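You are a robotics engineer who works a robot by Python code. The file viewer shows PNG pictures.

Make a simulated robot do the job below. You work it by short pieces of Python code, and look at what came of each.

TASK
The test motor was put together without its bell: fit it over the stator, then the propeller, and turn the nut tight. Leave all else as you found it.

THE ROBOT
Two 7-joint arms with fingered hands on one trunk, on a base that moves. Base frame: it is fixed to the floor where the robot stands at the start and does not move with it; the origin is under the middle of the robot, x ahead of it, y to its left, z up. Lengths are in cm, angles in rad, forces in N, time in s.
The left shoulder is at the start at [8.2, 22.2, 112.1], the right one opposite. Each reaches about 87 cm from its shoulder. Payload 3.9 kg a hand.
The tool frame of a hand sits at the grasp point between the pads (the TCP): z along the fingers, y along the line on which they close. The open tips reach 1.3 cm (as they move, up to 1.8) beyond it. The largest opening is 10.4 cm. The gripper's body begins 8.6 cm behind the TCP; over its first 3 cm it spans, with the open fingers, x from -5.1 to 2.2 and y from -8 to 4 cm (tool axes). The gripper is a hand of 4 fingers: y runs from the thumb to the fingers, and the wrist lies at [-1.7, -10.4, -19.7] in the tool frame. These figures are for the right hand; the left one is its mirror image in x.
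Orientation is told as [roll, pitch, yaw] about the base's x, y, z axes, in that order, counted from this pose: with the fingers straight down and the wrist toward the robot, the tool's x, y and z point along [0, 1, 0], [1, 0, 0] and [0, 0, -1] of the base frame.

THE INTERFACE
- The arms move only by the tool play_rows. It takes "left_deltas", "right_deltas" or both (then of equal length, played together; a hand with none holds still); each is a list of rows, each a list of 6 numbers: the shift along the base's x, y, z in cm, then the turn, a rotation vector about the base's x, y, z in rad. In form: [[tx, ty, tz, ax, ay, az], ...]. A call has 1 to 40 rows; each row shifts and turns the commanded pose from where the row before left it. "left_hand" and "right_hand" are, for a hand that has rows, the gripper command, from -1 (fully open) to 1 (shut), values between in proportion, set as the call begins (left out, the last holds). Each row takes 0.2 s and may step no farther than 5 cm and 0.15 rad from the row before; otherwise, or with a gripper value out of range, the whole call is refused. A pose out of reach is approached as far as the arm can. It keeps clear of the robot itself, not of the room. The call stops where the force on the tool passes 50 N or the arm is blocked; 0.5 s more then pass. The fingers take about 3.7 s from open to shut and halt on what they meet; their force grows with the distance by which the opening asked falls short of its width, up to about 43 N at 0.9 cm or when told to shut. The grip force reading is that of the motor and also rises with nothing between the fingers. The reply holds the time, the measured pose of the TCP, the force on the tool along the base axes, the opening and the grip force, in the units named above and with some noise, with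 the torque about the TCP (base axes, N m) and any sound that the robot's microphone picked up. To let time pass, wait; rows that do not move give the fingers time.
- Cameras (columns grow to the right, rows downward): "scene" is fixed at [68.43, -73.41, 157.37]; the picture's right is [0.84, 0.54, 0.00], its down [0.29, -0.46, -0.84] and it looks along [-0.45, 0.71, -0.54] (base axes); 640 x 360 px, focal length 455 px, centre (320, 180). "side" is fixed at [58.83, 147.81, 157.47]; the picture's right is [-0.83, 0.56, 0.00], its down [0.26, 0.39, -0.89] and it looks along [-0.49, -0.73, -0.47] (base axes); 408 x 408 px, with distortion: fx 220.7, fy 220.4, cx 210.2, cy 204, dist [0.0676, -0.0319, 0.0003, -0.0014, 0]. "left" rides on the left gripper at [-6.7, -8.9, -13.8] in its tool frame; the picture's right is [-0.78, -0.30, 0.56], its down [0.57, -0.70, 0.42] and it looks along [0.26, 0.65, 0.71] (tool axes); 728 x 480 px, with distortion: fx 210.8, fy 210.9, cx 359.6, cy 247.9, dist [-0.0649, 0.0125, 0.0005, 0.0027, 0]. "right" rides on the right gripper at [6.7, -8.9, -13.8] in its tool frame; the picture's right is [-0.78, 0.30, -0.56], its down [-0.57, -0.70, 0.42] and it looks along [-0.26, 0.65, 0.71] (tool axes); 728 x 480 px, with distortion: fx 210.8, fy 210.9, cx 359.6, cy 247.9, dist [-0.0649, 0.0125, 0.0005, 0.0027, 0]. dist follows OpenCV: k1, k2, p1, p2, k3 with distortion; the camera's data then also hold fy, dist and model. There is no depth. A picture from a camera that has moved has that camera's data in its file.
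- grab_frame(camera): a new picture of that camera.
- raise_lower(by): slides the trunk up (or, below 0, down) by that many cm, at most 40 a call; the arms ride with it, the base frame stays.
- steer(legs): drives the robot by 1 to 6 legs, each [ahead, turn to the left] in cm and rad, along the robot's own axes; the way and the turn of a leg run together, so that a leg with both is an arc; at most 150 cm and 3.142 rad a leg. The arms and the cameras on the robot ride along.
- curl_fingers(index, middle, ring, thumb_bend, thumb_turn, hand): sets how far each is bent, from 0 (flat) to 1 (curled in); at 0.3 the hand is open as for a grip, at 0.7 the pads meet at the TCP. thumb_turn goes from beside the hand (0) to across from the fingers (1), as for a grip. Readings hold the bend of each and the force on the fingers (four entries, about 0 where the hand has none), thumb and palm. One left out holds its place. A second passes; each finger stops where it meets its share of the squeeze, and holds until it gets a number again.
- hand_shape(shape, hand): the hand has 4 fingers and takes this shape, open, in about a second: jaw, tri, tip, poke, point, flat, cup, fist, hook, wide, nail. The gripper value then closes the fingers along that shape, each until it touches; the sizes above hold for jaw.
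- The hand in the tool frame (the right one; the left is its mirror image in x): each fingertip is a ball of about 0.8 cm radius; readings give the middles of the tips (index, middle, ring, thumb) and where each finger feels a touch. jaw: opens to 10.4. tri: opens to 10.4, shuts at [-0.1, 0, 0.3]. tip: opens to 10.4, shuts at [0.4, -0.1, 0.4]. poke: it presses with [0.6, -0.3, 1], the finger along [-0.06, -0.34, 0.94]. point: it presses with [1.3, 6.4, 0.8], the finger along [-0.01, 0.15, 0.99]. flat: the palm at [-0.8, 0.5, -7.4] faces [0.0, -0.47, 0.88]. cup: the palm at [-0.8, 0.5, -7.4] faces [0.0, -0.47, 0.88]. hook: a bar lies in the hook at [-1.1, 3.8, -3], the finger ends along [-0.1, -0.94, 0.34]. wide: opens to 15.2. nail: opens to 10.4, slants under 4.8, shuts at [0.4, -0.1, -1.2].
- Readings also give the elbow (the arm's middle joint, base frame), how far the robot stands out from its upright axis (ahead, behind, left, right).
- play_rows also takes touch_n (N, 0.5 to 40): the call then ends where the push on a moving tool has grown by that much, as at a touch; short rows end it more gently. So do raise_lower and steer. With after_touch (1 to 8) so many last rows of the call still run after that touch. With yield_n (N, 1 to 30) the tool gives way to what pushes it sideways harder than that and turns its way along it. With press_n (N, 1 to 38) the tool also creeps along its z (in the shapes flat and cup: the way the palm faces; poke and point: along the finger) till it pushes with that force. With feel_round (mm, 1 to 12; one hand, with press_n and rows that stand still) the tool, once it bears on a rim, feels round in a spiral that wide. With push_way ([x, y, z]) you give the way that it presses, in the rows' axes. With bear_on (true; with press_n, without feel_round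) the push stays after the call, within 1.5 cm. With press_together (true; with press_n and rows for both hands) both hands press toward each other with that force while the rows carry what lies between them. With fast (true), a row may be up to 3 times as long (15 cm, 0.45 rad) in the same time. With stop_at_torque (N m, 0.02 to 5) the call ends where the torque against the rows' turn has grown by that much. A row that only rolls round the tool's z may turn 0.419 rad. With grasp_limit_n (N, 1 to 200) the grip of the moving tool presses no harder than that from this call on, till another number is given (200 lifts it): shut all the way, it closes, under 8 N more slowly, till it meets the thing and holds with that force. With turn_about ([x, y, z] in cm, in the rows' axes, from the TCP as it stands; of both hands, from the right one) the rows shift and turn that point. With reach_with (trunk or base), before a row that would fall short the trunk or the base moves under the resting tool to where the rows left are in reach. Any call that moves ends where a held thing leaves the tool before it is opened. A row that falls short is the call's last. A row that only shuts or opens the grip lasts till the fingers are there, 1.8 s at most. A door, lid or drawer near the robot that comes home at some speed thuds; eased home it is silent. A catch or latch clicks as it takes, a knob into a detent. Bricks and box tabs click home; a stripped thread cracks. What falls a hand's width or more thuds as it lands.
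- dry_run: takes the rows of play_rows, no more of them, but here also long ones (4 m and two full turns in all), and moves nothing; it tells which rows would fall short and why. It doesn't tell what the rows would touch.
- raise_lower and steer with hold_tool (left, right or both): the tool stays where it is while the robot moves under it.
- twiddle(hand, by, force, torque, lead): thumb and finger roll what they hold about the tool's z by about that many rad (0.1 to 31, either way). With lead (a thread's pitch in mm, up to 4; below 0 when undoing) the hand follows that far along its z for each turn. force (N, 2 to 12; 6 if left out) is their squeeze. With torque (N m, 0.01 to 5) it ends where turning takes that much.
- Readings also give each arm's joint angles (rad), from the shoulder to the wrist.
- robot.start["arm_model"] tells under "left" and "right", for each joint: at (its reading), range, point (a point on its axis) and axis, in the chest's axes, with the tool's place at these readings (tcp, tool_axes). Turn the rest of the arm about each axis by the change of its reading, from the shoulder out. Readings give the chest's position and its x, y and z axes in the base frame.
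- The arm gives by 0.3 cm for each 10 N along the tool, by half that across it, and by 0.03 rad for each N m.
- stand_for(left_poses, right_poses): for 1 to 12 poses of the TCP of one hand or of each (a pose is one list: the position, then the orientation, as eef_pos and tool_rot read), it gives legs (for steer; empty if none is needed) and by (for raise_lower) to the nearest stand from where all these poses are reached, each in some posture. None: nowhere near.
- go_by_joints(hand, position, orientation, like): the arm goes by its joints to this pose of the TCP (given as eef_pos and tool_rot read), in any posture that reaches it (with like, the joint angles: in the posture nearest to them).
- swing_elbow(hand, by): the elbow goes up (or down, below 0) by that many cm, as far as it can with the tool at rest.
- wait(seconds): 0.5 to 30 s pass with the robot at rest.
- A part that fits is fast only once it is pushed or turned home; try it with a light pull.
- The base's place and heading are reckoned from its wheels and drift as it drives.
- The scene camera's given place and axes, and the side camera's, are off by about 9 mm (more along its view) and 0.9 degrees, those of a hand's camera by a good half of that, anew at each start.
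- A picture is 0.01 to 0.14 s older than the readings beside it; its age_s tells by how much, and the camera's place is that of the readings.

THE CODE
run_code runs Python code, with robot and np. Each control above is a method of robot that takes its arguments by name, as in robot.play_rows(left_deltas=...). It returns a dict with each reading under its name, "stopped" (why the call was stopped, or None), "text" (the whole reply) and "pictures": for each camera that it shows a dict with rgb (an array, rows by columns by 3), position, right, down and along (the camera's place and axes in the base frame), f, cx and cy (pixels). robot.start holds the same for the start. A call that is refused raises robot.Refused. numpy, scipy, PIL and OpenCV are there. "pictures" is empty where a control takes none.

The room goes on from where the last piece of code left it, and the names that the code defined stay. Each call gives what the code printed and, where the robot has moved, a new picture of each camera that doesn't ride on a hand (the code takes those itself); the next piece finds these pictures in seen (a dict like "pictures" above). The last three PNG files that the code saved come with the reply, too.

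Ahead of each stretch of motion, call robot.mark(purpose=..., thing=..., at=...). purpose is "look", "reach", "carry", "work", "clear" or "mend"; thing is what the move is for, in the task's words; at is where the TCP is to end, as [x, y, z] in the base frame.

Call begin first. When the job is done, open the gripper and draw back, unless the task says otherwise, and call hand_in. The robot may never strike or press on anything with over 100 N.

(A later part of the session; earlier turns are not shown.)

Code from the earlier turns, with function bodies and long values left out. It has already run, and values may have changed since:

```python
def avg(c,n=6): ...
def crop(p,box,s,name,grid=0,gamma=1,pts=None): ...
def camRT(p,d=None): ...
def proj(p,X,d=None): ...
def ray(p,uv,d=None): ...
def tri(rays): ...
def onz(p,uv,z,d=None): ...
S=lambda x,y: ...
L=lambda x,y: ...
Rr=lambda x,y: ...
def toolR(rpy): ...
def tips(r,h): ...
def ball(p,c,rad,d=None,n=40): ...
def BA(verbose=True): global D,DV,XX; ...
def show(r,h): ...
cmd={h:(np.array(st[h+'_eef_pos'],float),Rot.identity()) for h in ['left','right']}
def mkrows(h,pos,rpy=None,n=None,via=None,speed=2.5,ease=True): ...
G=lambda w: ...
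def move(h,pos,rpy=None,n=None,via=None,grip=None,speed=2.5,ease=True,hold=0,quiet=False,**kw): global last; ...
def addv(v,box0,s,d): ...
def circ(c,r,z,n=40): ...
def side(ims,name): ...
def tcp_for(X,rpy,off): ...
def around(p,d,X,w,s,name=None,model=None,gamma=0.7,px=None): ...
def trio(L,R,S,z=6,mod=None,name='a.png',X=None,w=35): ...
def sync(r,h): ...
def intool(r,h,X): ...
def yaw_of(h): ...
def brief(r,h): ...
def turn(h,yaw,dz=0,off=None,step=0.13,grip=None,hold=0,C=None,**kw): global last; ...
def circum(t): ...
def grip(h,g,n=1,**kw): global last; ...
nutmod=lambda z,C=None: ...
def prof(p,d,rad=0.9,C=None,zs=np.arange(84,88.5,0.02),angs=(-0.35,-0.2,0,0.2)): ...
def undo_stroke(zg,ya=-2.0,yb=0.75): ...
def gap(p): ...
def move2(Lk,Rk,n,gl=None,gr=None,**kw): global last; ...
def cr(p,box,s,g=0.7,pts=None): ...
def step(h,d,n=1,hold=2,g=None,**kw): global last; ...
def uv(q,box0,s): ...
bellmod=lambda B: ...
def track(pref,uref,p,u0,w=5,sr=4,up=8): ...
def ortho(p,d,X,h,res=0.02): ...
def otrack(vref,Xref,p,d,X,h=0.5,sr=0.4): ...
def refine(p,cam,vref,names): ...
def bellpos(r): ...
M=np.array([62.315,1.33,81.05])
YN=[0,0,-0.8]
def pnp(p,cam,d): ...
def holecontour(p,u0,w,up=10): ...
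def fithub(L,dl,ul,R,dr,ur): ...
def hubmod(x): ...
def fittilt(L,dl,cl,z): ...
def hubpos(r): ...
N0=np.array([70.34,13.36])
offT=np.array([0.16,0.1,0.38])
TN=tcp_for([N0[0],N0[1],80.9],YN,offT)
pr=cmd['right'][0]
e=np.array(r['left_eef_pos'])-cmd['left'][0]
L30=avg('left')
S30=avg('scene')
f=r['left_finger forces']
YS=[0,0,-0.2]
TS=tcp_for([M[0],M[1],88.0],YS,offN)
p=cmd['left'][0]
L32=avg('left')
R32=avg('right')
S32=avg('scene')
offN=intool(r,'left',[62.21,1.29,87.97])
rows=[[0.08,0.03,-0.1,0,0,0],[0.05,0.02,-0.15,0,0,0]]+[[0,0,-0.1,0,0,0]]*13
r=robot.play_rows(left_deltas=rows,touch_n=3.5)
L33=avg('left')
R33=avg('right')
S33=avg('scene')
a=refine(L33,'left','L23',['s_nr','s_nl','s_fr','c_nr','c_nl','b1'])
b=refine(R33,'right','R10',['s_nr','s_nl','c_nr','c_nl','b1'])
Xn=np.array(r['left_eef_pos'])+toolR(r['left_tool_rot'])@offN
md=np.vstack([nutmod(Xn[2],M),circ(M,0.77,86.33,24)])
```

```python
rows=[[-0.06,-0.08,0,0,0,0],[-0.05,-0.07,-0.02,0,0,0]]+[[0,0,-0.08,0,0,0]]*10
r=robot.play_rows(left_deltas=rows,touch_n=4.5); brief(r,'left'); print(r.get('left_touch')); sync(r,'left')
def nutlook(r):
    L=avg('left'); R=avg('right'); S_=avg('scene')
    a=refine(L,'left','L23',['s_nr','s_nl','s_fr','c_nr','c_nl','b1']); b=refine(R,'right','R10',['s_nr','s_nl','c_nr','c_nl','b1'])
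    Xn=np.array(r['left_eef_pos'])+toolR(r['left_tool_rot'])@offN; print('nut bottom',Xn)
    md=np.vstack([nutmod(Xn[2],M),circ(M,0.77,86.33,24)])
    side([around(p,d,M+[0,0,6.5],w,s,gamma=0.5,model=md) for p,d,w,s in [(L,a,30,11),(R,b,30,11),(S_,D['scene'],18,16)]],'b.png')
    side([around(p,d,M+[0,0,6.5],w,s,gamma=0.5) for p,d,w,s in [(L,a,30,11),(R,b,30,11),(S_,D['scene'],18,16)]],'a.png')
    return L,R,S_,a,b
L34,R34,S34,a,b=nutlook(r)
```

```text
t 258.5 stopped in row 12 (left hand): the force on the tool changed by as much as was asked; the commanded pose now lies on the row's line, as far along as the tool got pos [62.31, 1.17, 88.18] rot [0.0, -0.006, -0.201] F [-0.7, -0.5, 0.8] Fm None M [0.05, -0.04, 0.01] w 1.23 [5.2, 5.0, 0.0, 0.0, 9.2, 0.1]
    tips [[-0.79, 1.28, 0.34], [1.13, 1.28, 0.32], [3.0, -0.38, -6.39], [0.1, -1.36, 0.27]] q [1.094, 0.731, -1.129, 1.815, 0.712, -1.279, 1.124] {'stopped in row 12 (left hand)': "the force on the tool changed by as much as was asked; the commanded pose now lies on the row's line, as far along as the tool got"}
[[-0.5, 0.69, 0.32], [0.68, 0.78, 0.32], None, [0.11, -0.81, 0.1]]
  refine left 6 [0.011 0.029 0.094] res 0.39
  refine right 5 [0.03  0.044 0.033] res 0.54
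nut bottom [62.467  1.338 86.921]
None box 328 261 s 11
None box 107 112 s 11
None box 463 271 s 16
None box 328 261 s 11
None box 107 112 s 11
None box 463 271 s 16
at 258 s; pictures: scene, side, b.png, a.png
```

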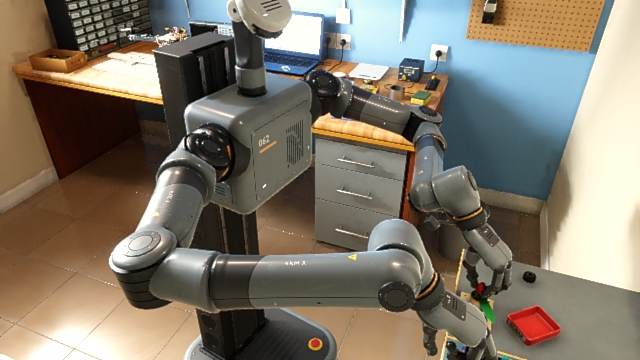

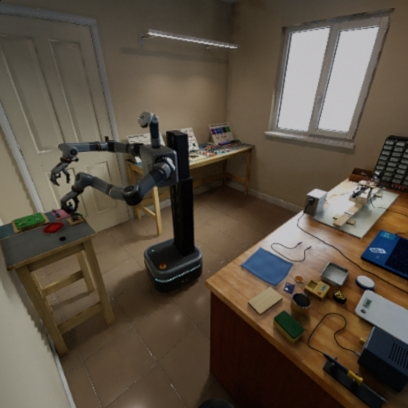

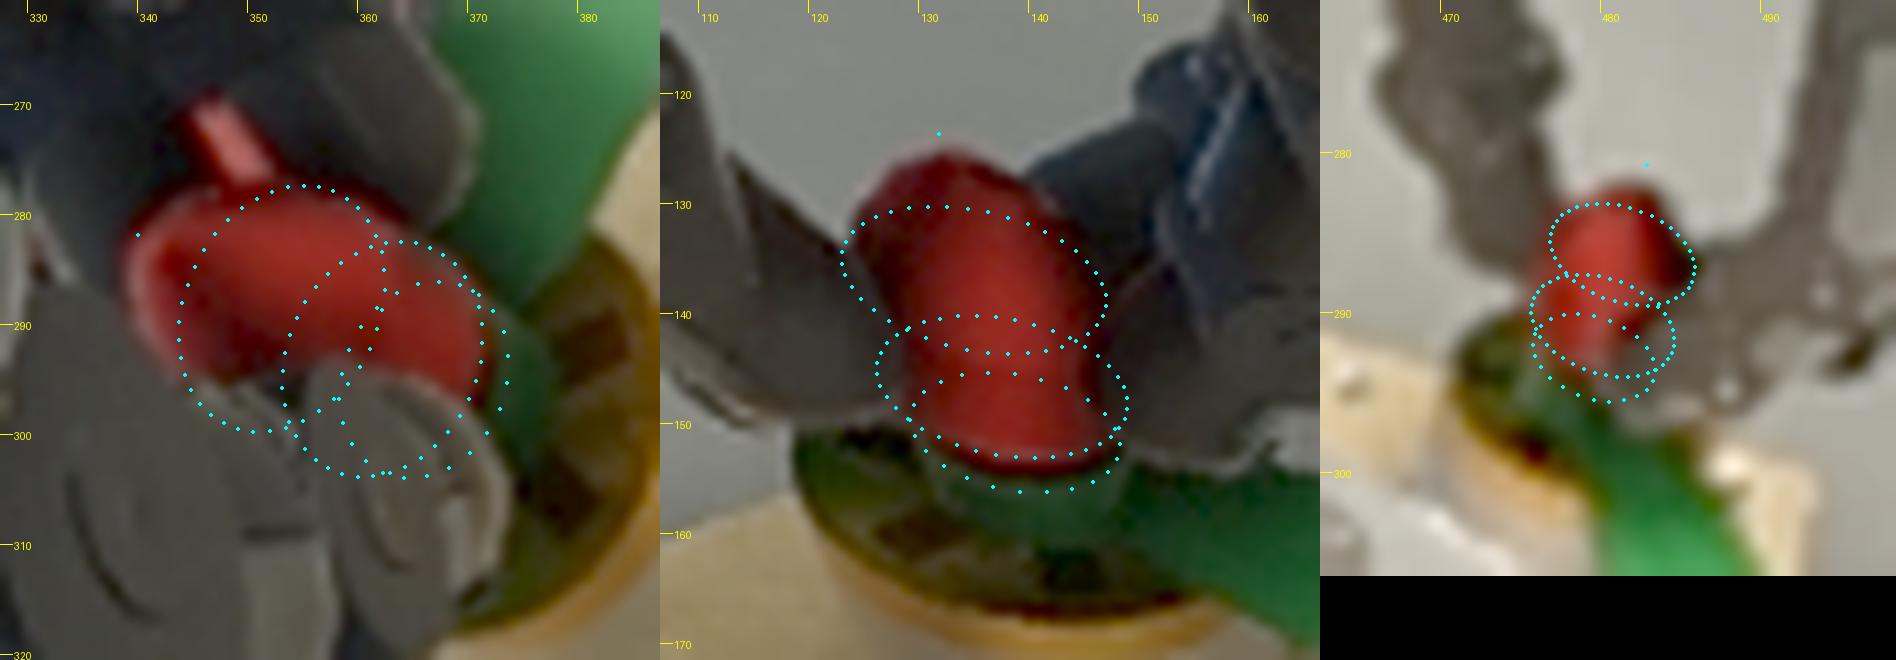

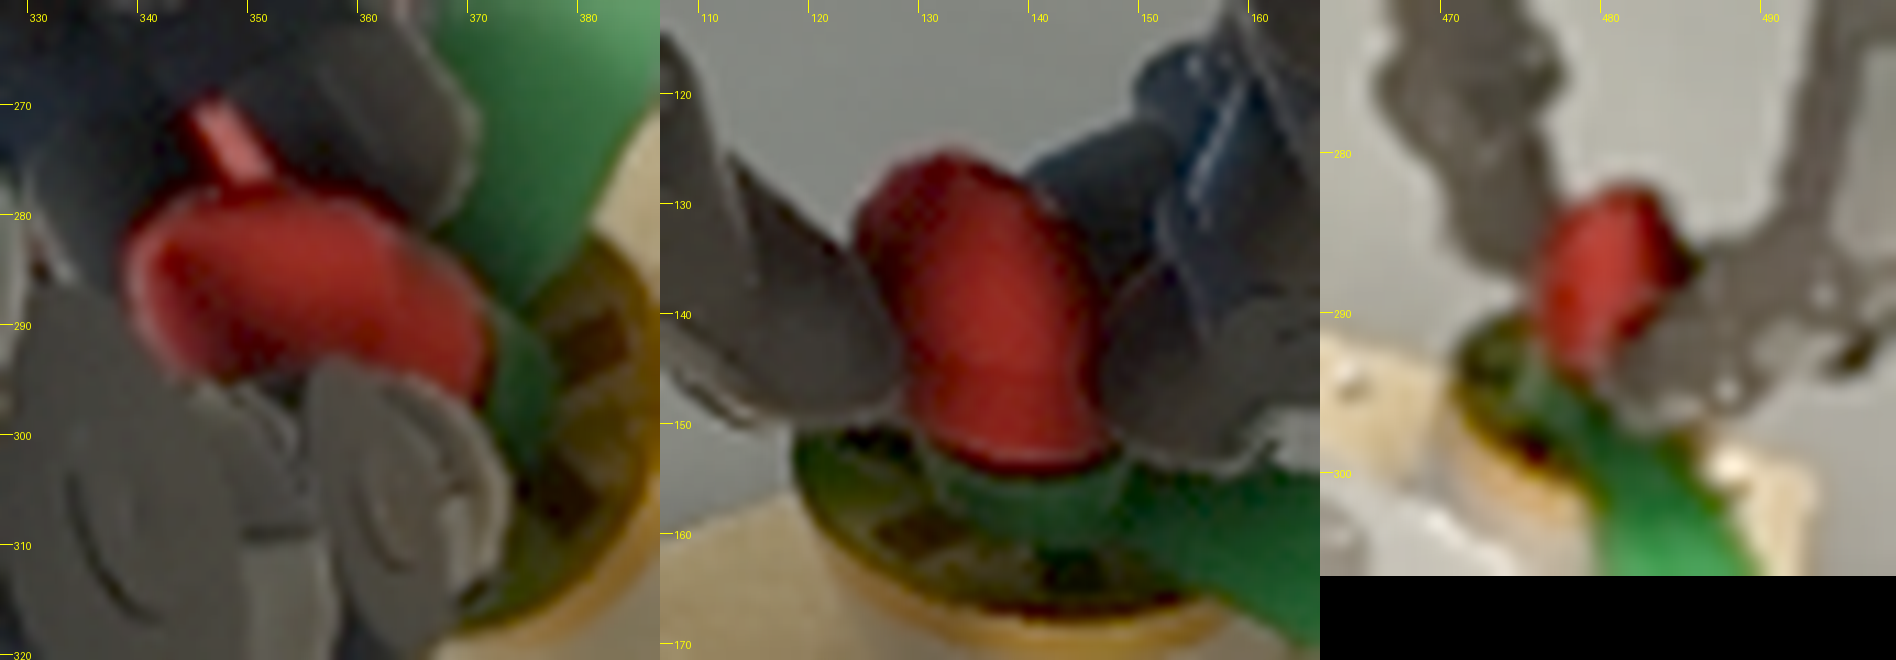

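```python
offT=np.array([0.18,0.08,0.38])
Cn=cmd['left'][0]+toolR([0,0,yaw_of('left')])@offT+[-0.04,-0.02,0]; print(Cn)
robot.mark(purpose='work',thing='nut',at=[62.2,1.5,87.5])
r=robot.play_rows(left_deltas=[[0]*6]*2,press_n=3.5); brief(r,'left'); cmd['left'][0][2]=r['left_eef_pos'][2]
r=turn('left',-2.0,off=offT,C=Cn,step=0.13,press_n=3.5,stop_at_torque=0.15)
print(intool(r,'left',[M[0],M[1],87]),circum(r['left_fingertips']))
L35,R35,S35,a,b=nutlook(r)
```

```text
[62.384  1.31  87.8  ]
t 259.1 None pos [62.31, 1.2, 88.18] rot [-0.002, -0.006, -0.202] F [0.1, -1.4, 2.5] Fm [-0.48, -1.37, 2.27] M [0.02, -0.03, 0.02] w 1.17 [6.1, 4.2, 0.0, 0.0, 8.8, 0.0]
    tips [[-0.79, 1.28, 0.34], [1.13, 1.28, 0.32], [3.0, -0.38, -6.39], [0.19, -1.39, 0.26]] q [1.093, 0.733, -1.127, 1.817, 0.712, -1.278, 1.122] {}
t 262.6 None pos [62.36, 1.52, 88.15] rot [0.001, -0.007, -1.999] F [1.6, -1.3, 2.3] Fm None M [-0.04, 0.02, -0.01] w 1.25 [5.2, 5.5, 0.0, 0.1, 8.1, 0.1]
    tips [[-0.79, 1.28, 0.34], [1.13, 1.28, 0.32], [3.0, -0.38, -6.39], [-0.05, -1.4, 0.28]] q [1.271, 0.501, -0.913, 1.061, 1.854, -1.51, -1.257] {}
[0.037 0.183 1.151] (array([0.17 , 0.103]), np.float64(1.5189271918001048))
  refine left 3 [-0.097  0.031  0.099] res 0.33
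  refine right 4 [0.028 0.039 0.037] res 0.18
nut bottom [62.489  1.327 86.891]
None box 326 260 s 11
None box 106 112 s 11
None box 463 271 s 16
None box 326 260 s 11
None box 106 112 s 11
None box 463 271 s 16
at 263 s; pictures: scene, side, b.png, a.png
```

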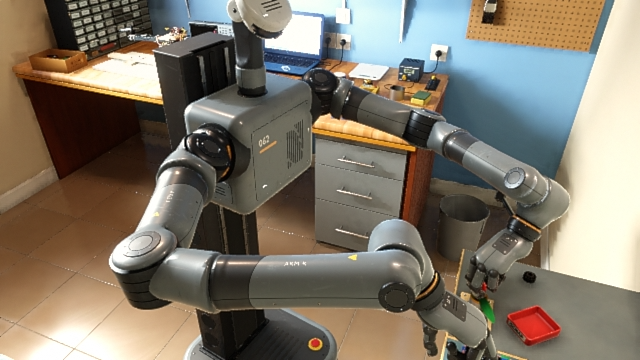

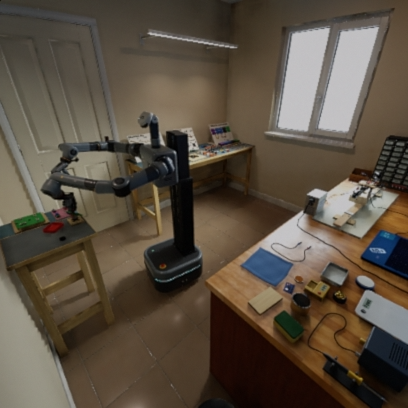

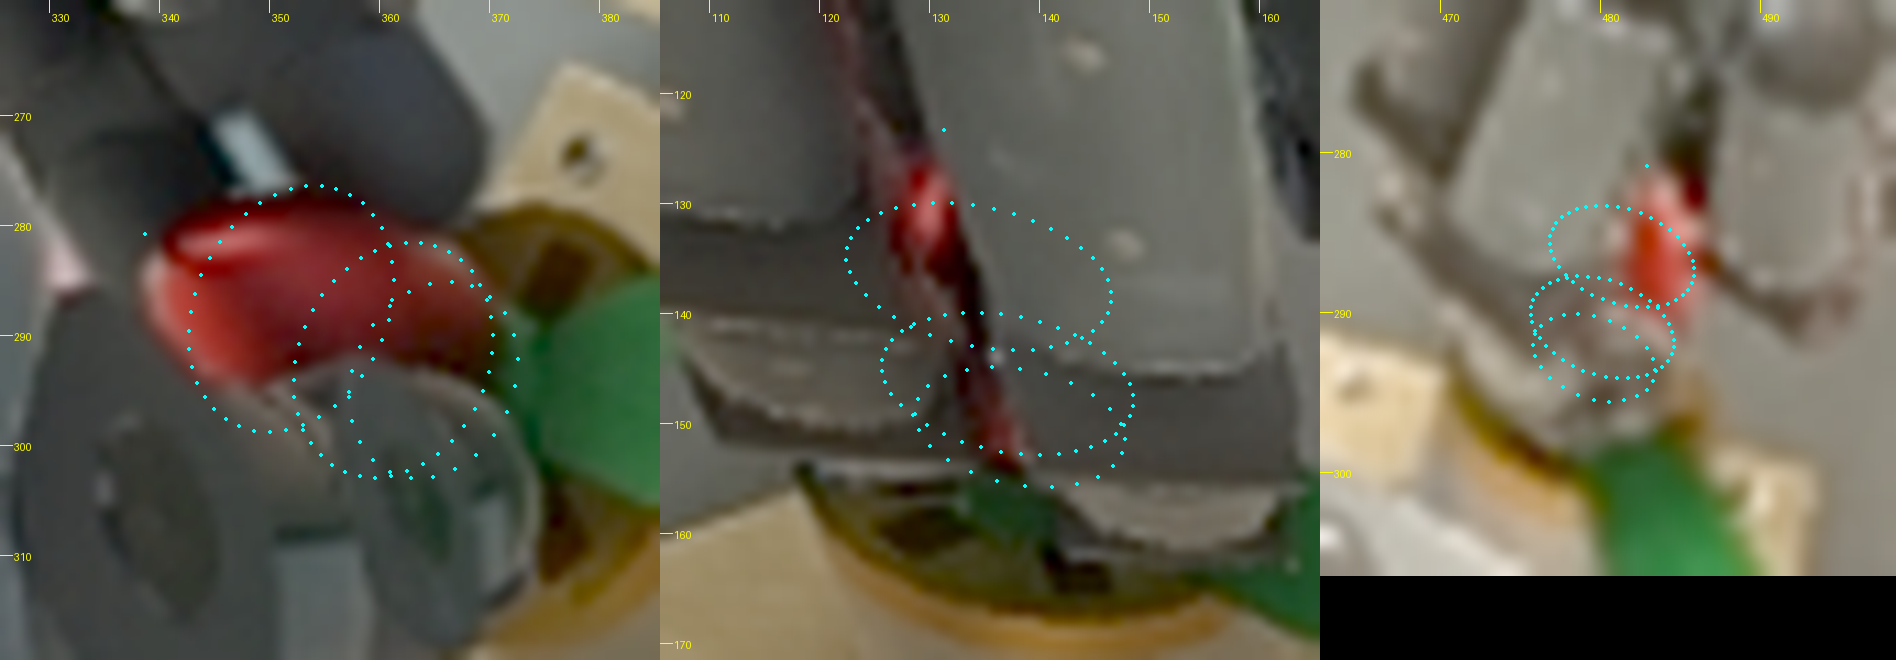

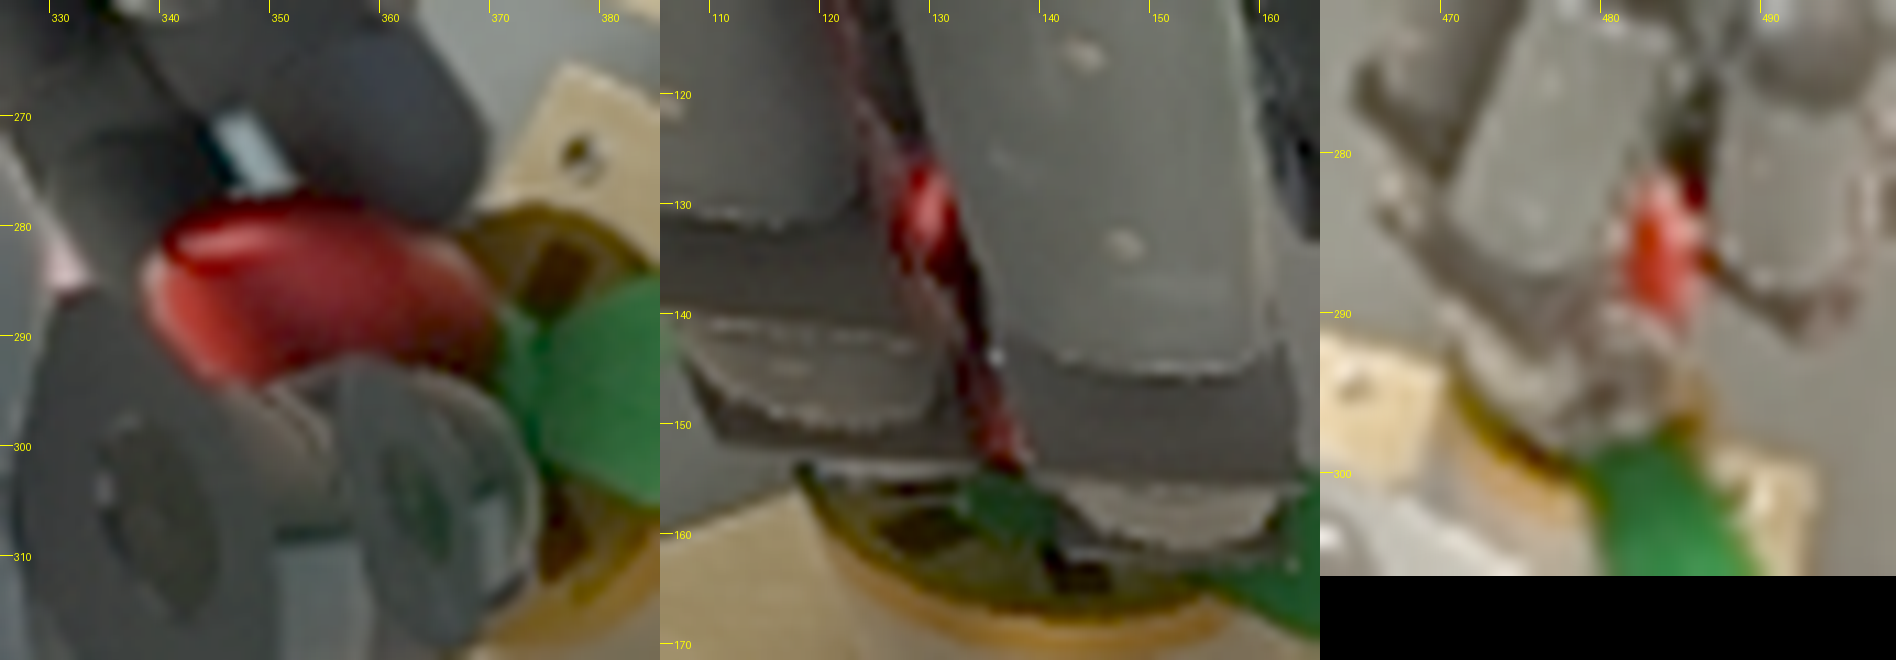

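```python
offT=np.array([0.16,0.1,0.38]); opens2=[]
Cn=np.array([62.33,1.28,0])
def do_stroke(zg,ya=0.7,yb=-2.0,lim=14,tq=0.12,press=3.0):
    global Cn
    r=grip('left',G(2.4))
    e1=np.array(r['left_eef_pos'])-tcp_for(M,r['left_tool_rot'],offT); ez=r['left_eef_pos'][2]
    cmd['left'][0][2]=ez
    r=turn('left',ya,dz=zg-ez,step=0.148,C=Cn)
    assert not r['stopped']
    e2=np.array(r['left_eef_pos'])-tcp_for(M,r['left_tool_rot'],offT); print('    err',e1[:2],e2[:2])
    Cn[:2]-=0.25*(e1[:2]+e2[:2])
    opens2.append((avg('left'),avg('scene')))
    r=grip('left',1,grasp_limit_n=lim)
    f=r['left_finger forces']; assert min(f[0],f[1],f[4])>1.2 and r['left_gripper_width']>0.5
    kw=dict(press_n=press) if press else dict(dz=-0.04)
    r=turn('left',yb,stop_at_torque=tq,C=Cn,step=0.145,**kw)
    print('   nut in tool',intool(r,'left',[M[0],M[1],87]),circum(r['left_fingertips']))
    return r
r=do_stroke(87.95)
if not r['stopped']:
    r=step('left',[0,0,0.5],n=3,hold=3)
L36,R36,S36,a,b=nutlook(r)
side([around(opens2[-1][0],D['left'],M+[0,0,6],30,11,gamma=0.5),around(opens2[-1][1],D['scene'],M+[0,0,6],20,16,gamma=0.6)],'b.png')
```

```text
t 264.1 None pos [62.17, 1.48, 87.85] rot [0.002, -0.002, -1.995] F [-0.6, -0.6, -0.7] Fm [0.47, -0.49, 0.74] M [-0.01, 0.01, -0.03] w 2.45 [0.0, 0.1, 0.0, 0.0, 0.0, 0.0]
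    tips [[-0.97, 1.95, 0.4], [1.12, 2.04, 0.41], [2.99, -0.55, -5.51], [-0.01, -2.01, 0.26]] q [1.269, 0.501, -0.915, 1.065, 1.848, -1.506, -1.251] {}
t 268.4 None pos [62.32, 1.07, 88.15] rot [0.002, 0.005, 0.701] F [-0.8, 0.1, 0.4] Fm None M [0.01, -0.01, 0.01] w 2.46 [0.0, 0.0, 0.1, 0.0, 0.0, 0.1]
    tips [[-0.89, 1.95, 0.4], [1.12, 2.04, 0.41], [2.99, -0.71, -5.37], [-0.01, -2.01, 0.26]] q [1.15, 0.414, -1.105, 1.55, 0.59, -1.876, 1.85] {}
    err [-0.04  -0.008] [-0.024 -0.074]
t 270.6 None pos [62.29, 1.07, 88.1] rot [0.001, 0.004, 0.696] F [-0.9, 0.3, -0.8] Fm [-0.43, -0.07, -0.07] M [-0.01, -0.03, 0.0] w 1.31 [4.6, 6.8, 0.1, 0.0, 12.0, 0.0]
    tips [[-0.77, 1.31, 0.28], [1.13, 1.17, 0.3], [3.04, -0.54, -6.37], [-0.03, -1.26, 0.15]] q [1.148, 0.414, -1.107, 1.552, 0.588, -1.874, 1.848] {}
t 275.1 None pos [62.46, 1.62, 87.99] rot [0.005, -0.004, -2.004] F [-0.2, 1.4, 3.1] Fm None M [-0.03, 0.06, 0.05] w 1.21 [6.0, 9.3, 0.1, 0.0, 12.9, 0.0]
    tips [[-0.8, 1.22, 0.33], [1.13, 1.17, 0.3], [3.04, -0.54, -6.37], [0.17, -1.28, 0.22]] q [1.26, 0.485, -0.887, 1.052, 1.824, -1.525, -1.262] {}
   nut in tool [-0.015  0.32   0.991] (array([0.138, 0.146]), np.float64(1.426055779497912))
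t 276.4 None pos [62.27, 1.49, 88.19] rot [0.001, -0.003, -2.0] F [0.3, 1.7, -6.3] Fm [0.57, 1.33, -4.69] M [-0.06, 0.02, 0.0] w 1.21 [5.5, 7.4, 0.1, 0.0, 12.9, 0.0]
    tips [[-0.79, 1.32, 0.29], [1.05, 1.19, 0.42], [3.04, -0.54, -6.37], [0.17, -1.28, 0.22]] q [1.26, 0.489, -0.883, 1.061, 1.822, -1.527, -1.25] {}
    touch [[-0.41, 0.87, 0.32], [0.84, 0.75, 0.25], None, [0.08, -0.8, 0.08]]
  refine left 3 [-0.065 -0.032  0.095] res 0.3
  refine right 5 [ 0.031  0.013 -0.006] res 0.39
nut bottom [62.401  1.301 86.931]
None box 326 259 s 11
None box 106 112 s 11
None box 463 271 s 16
None box 326 259 s 11
None box 106 112 s 11
None box 463 271 s 16
None box 330 263 s 11
None box 460 270 s 16
at 276 s; pictures: scene, side, a.png, b.png
```

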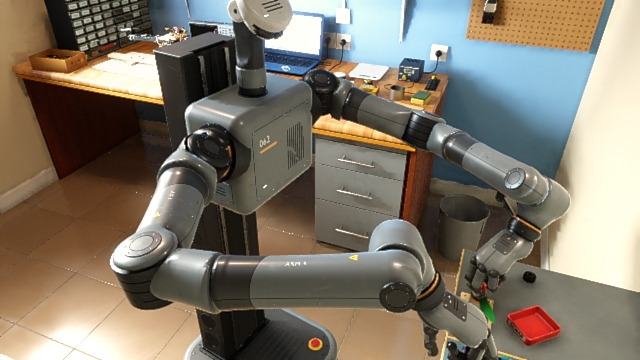

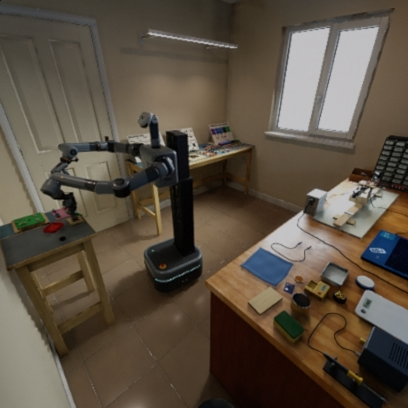

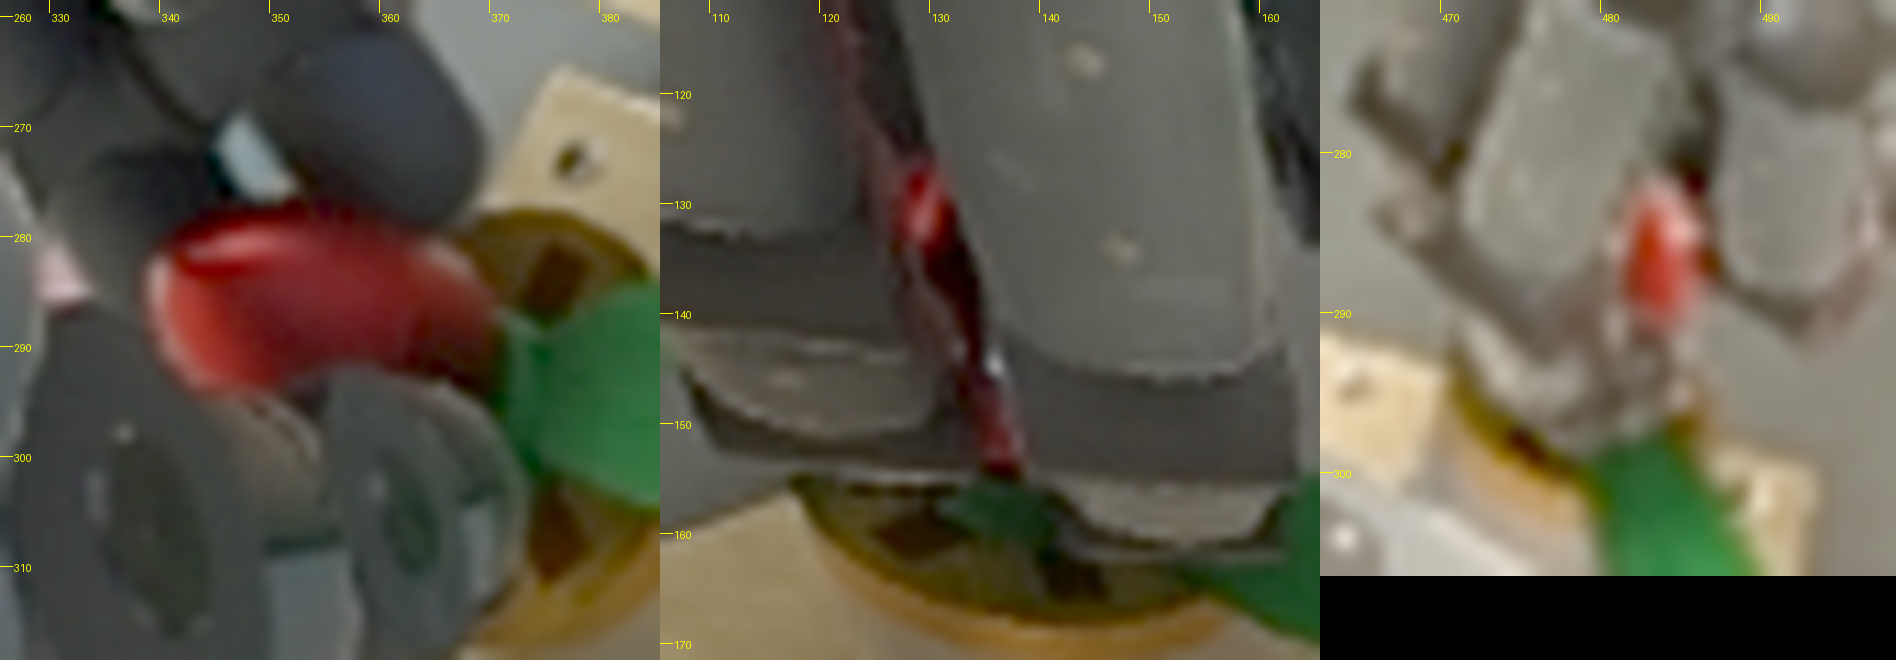

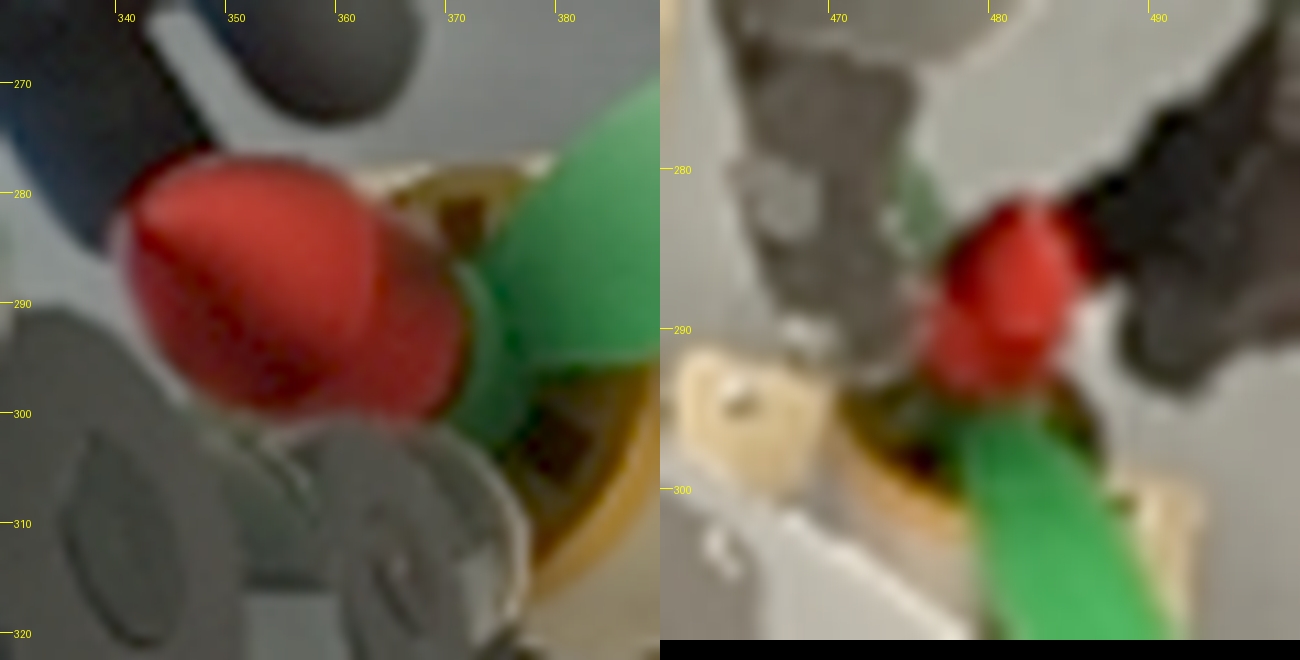

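```python
tot=4.5; zg=87.85
for i in range(5):
    r=do_stroke(zg,press=0,tq=0.12); zg-=0.035
    tot+=0.7-r['left_tool_rot'][2]; print('TOTAL',tot)
    if r['stopped']: break
L37,R37,S37,a,b=nutlook(r)
side([around(opens2[k][0],D['left'],M+[0,0,6],25,10,gamma=0.5) for k in (0,-1)]+[around(opens2[k][1],D['scene'],M+[0,0,6],15,14,gamma=0.6) for k in (0,-1)],'b.png')
```

```text
t 278.2 None pos [62.24, 1.37, 88.07] rot [0.003, -0.001, -2.0] F [-0.7, 0.7, 0.5] Fm [0.2, 0.71, -1.23] M [-0.02, 0.02, -0.01] w 2.45 [0.0, 0.0, 0.0, 0.0, 0.0, 0.1]
    tips [[-0.91, 1.95, 0.34], [1.04, 1.97, 0.35], [2.98, -0.68, -5.45], [-0.02, -2.14, 0.35]] q [1.258, 0.49, -0.883, 1.065, 1.822, -1.527, -1.25] {}
t 282.7 None pos [62.57, 1.07, 88.21] rot [0.0, 0.004, 0.702] F [0.4, 0.4, -0.6] Fm None M [0.01, -0.02, 0.0] w 2.48 [0.0, 0.0, 0.0, 0.0, 0.0, 0.0]
    tips [[-0.91, 1.95, 0.34], [1.04, 1.97, 0.35], [3.01, -0.71, -5.47], [-0.02, -2.14, 0.35]] q [1.121, 0.387, -1.066, 1.536, 0.541, -1.887, 1.815] {}
    err [ 0.03  -0.118] [ 0.227 -0.074]
t 284.4 None pos [62.59, 1.07, 88.24] rot [0.001, 0.002, 0.696] F [1.3, -0.4, 0.2] Fm [0.31, 0.28, 0.24] M [0.02, -0.02, -0.02] w 1.2 [3.6, 4.2, 0.0, 0.0, 7.2, 0.1]
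    tips [[-0.81, 1.12, 0.45], [1.09, 1.18, 0.26], [2.98, -0.68, -5.86], [0.03, -1.48, 0.22]] q [1.121, 0.389, -1.066, 1.538, 0.541, -1.887, 1.813] {}
t 288.8 None pos [62.09, 1.52, 88.06] rot [0.004, 0.001, -2.0] F [-1.3, -0.5, -0.2] Fm None M [-0.02, -0.02, 0.07] w 1.1 [4.7, 7.4, 0.0, 0.0, 10.4, 0.1]
    tips [[-0.81, 1.12, 0.45], [1.14, 1.24, 0.36], [3.04, -0.47, -6.44], [-0.01, -1.4, 0.26]] q [1.255, 0.492, -0.883, 1.073, 1.819, -1.524, -1.244] {}
   nut in tool [0.279 0.08  1.061] (array([0.234, 0.064]), np.float64(1.484468370548511))
TOTAL 7.2
t 290.7 None pos [62.13, 1.49, 88.07] rot [0.004, 0.003, -1.998] F [-1.3, -0.5, 0.6] Fm [-0.49, -0.26, -0.34] M [0.01, 0.02, -0.02] w 2.38 [0.0, 0.0, 0.1, 0.1, 0.0, 0.0]
    tips [[-0.92, 2.04, 0.41], [1.09, 1.98, 0.36], [2.97, -0.71, -5.41], [-0.01, -2.1, 0.28]] q [1.253, 0.494, -0.883, 1.077, 1.817, -1.522, -1.243] {}
t 295.0 None pos [62.4, 1.15, 87.88] rot [0.003, 0.0, 0.699] F [-0.2, 0.3, -0.7] Fm None M [-0.02, 0.02, -0.01] w 2.38 [0.1, 0.0, 0.0, 0.0, 0.0, 0.0]
    tips [[-0.92, 2.04, 0.41], [1.09, 1.98, 0.36], [2.97, -0.71, -5.41], [-0.01, -2.1, 0.28]] q [1.14, 0.408, -1.1, 1.55, 0.572, -1.878, 1.841] {}
    err [-0.079  0.003] [0.058 0.008]
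t 296.5 None pos [62.43, 1.15, 87.84] rot [0.005, -0.002, 0.697] F [1.5, 0.2, -0.4] Fm [1.01, 0.2, 0.16] M [-0.05, -0.05, 0.01] w 0.92 [6.6, 4.0, 0.0, 0.0, 8.6, 0.1]
    tips [[-0.8, 1.18, 0.44], [1.06, 1.2, 0.38], [2.87, -0.75, -6.06], [-0.02, -1.36, 0.31]] q [1.14, 0.408, -1.101, 1.548, 0.572, -1.876, 1.84] {}
t 300.9 None pos [62.29, 1.49, 87.82] rot [0.004, -0.009, -2.003] F [2.8, -1.5, 0.7] Fm None M [-0.02, 0.05, 0.03] w 0.86 [8.2, 7.5, 0.1, 0.1, 12.3, 0.1]
    tips [[-0.8, 1.11, 0.54], [1.12, 1.15, 0.29], [3.02, -0.57, -6.32], [0.07, -1.43, 0.23]] q [1.274, 0.501, -0.923, 1.056, 1.864, -1.504, -1.267] {}
   nut in tool [0.086 0.127 0.822] (array([0.183, 0.028]), np.float64(1.4620593365841887))
TOTAL 9.903
t 302.4 None pos [62.22, 1.59, 87.82] rot [0.001, -0.002, -2.0] F [0.4, -0.5, -0.2] Fm [1.32, -1.06, -0.17] M [0.0, -0.01, 0.01] w 2.56 [0.1, 0.1, 0.1, 0.0, 0.1, 0.0]
    tips [[-0.93, 1.97, 0.41], [1.05, 1.98, 0.44], [2.97, -0.76, -5.51], [0.02, -2.18, 0.28]] q [1.274, 0.503, -0.925, 1.061, 1.859, -1.506, -1.258] {}
t 306.9 None pos [62.37, 1.11, 87.91] rot [-0.002, 0.001, 0.704] F [0.1, 0.3, 0.0] Fm None M [0.01, 0.02, 0.03] w 2.56 [0.0, 0.0, 0.0, 0.0, 0.1, 0.0]
    tips [[-0.93, 1.97, 0.41], [1.05, 1.98, 0.44], [3.0, -0.76, -5.42], [0.02, -2.18, 0.28]] q [1.157, 0.426, -1.126, 1.557, 0.604, -1.864, 1.869] {}
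    err [0.009 0.102] [ 0.028 -0.034]
t 308.4 None pos [62.37, 1.23, 87.72] rot [-0.002, 0.0, 0.702] F [0.4, 0.1, -0.2] Fm [0.28, -0.04, -0.04] M [0.02, -0.01, 0.03] w 1.28 [6.1, 5.6, 0.1, 0.0, 11.0, 0.0]
    tips [[-0.83, 1.29, 0.38], [1.11, 1.12, 0.29], [2.95, -0.71, -5.93], [0.03, -1.5, 0.19]] q [1.157, 0.424, -1.127, 1.555, 0.604, -1.862, 1.866] {}
t 312.7 None pos [62.3, 1.54, 87.82] rot [0.007, -0.005, -2.004] F [5.7, -1.8, -0.9] Fm None M [-0.06, -0.03, 0.05] w 1.19 [5.2, 10.4, 0.1, 0.0, 11.1, 0.1]
    tips [[-0.83, 1.25, 0.42], [1.09, 1.17, 0.4], [3.0, -0.47, -6.43], [0.12, -1.48, 0.2]] q [1.276, 0.511, -0.934, 1.072, 1.871, -1.496, -1.262] {}
   nut in tool [0.096 0.18  0.822] (array([0.081, 0.037]), np.float64(1.5172600149504454))
TOTAL 12.607
t 314.5 None pos [62.15, 1.54, 87.87] rot [0.006, -0.007, -2.008] F [0.0, -0.2, 0.0] Fm [1.62, 0.06, -0.71] M [0.02, 0.01, 0.0] w 2.55 [0.2, 0.1, 0.0, 0.0, 0.1, 0.0]
    tips [[-0.85, 1.99, 0.35], [1.17, 2.04, 0.5], [3.0, -0.72, -5.55], [0.04, -2.14, 0.23]] q [1.274, 0.51, -0.932, 1.068, 1.869, -1.499, -1.264] {}
t 318.8 None pos [62.27, 1.11, 87.66] rot [-0.001, 0.001, 0.7] F [0.1, 0.5, -0.6] Fm None M [0.0, -0.03, 0.03] w 2.56 [0.0, 0.0, 0.0, 0.0, 0.0, 0.0]
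    tips [[-0.85, 1.99, 0.35], [1.17, 2.04, 0.5], [3.06, -0.75, -5.42], [0.04, -2.14, 0.23]] q [1.159, 0.429, -1.133, 1.562, 0.609, -1.859, 1.873] {}
    err [-0.061  0.048] [-0.072 -0.034]
t 320.5 None pos [62.36, 1.31, 87.68] rot [-0.001, 0.003, 0.698] F [-0.2, 0.6, 0.3] Fm [0.1, 0.55, 0.14] M [-0.01, -0.03, 0.02] w 1.12 [6.6, 6.2, 0.1, 0.0, 10.9, 0.0]
    tips [[-0.83, 1.24, 0.42], [1.14, 1.0, 0.49], [3.03, -0.71, -6.09], [0.01, -1.38, 0.28]] q [1.159, 0.431, -1.134, 1.564, 0.609, -1.859, 1.871] {}
t 325.0 None pos [62.22, 1.35, 87.64] rot [0.007, -0.004, -1.999] F [4.9, -1.0, 0.5] Fm None M [-0.04, -0.05, 0.01] w 1.09 [5.5, 8.4, 0.0, 0.0, 11.1, 0.1]
    tips [[-0.82, 1.21, 0.38], [1.14, 1.0, 0.49], [3.02, -0.52, -6.42], [0.01, -1.38, 0.28]] q [1.276, 0.506, -0.935, 1.063, 1.868, -1.491, -1.264] {}
   nut in tool [ 0.09  -0.024  0.641] (array([0.048, 0.06 ]), np.float64(1.440690486712217))
TOTAL 15.306
t 327.1 None pos [62.3, 1.29, 87.54] rot [0.011, -0.006, -2.004] F [-1.2, 0.2, -0.6] Fm [0.6, 0.66, 0.13] M [-0.01, 0.01, 0.02] w 2.46 [0.1, 0.0, 0.0, 0.0, 0.0, 0.0]
    tips [[-0.89, 1.85, 0.49], [1.07, 2.05, 0.4], [2.99, -0.74, -5.46], [-0.02, -2.04, 0.32]] q [1.274, 0.501, -0.932, 1.059, 1.866, -1.492, -1.271] {}
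t 331.6 None pos [62.33, 1.12, 87.99] rot [0.003, -0.001, 0.702] F [-1.0, -0.6, 0.0] Fm None M [0.02, 0.01, -0.02] w 2.47 [0.0, 0.0, 0.0, 0.1, 0.1, 0.0]
    tips [[-0.89, 1.85, 0.49], [1.07, 2.05, 0.4], [3.04, -0.69, -5.3], [-0.02, -2.04, 0.32]] q [1.164, 0.424, -1.129, 1.553, 0.609, -1.864, 1.866] {}
    err [ 0.091 -0.202] [-0.012 -0.022]
t 333.1 None pos [62.38, 1.14, 87.73] rot [0.003, 0.002, 0.696] F [-0.9, 0.4, -0.1] Fm [-0.36, -0.08, -0.14] M [-0.02, 0.03, -0.04] w 1.1 [4.7, 6.7, 0.1, 0.1, 11.6, 0.1]
    tips [[-0.74, 1.27, 0.32], [1.14, 1.21, 0.44], [3.01, -0.68, -6.03], [-0.03, -1.38, 0.35]] q [1.162, 0.424, -1.131, 1.553, 0.607, -1.862, 1.864] {}
t 337.5 None pos [62.32, 1.6, 87.88] rot [0.004, -0.001, -2.006] F [2.7, 0.5, 0.0] Fm None M [-0.02, -0.01, 0.02] w 1.02 [4.6, 9.9, 0.0, 0.0, 12.9, 0.0]
    tips [[-0.81, 1.25, 0.3], [1.14, 1.21, 0.44], [2.98, -0.4, -6.45], [0.07, -1.26, 0.34]] q [1.288, 0.511, -0.953, 1.059, 1.885, -1.494, -1.269] {}
   nut in tool [0.106 0.246 0.881] (array([0.143, 0.175]), np.float64(1.4368561837721483))
TOTAL 18.012
  refine left 3 [0.014 0.014 0.117] res 0.3
  refine right 5 [0.03  0.065 0.077] res 0.3
nut bottom [62.455  1.411 86.621]
None box 324 258 s 11
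None box 106 111 s 11
None box 463 271 s 16
None box 324 258 s 11
None box 106 111 s 11
None box 463 271 s 16
None box 335 268 s 10
None box 335 266 s 10
None box 465 275 s 14
None box 465 275 s 14
at 338 s; pictures: scene, side, a.png, b.png
```

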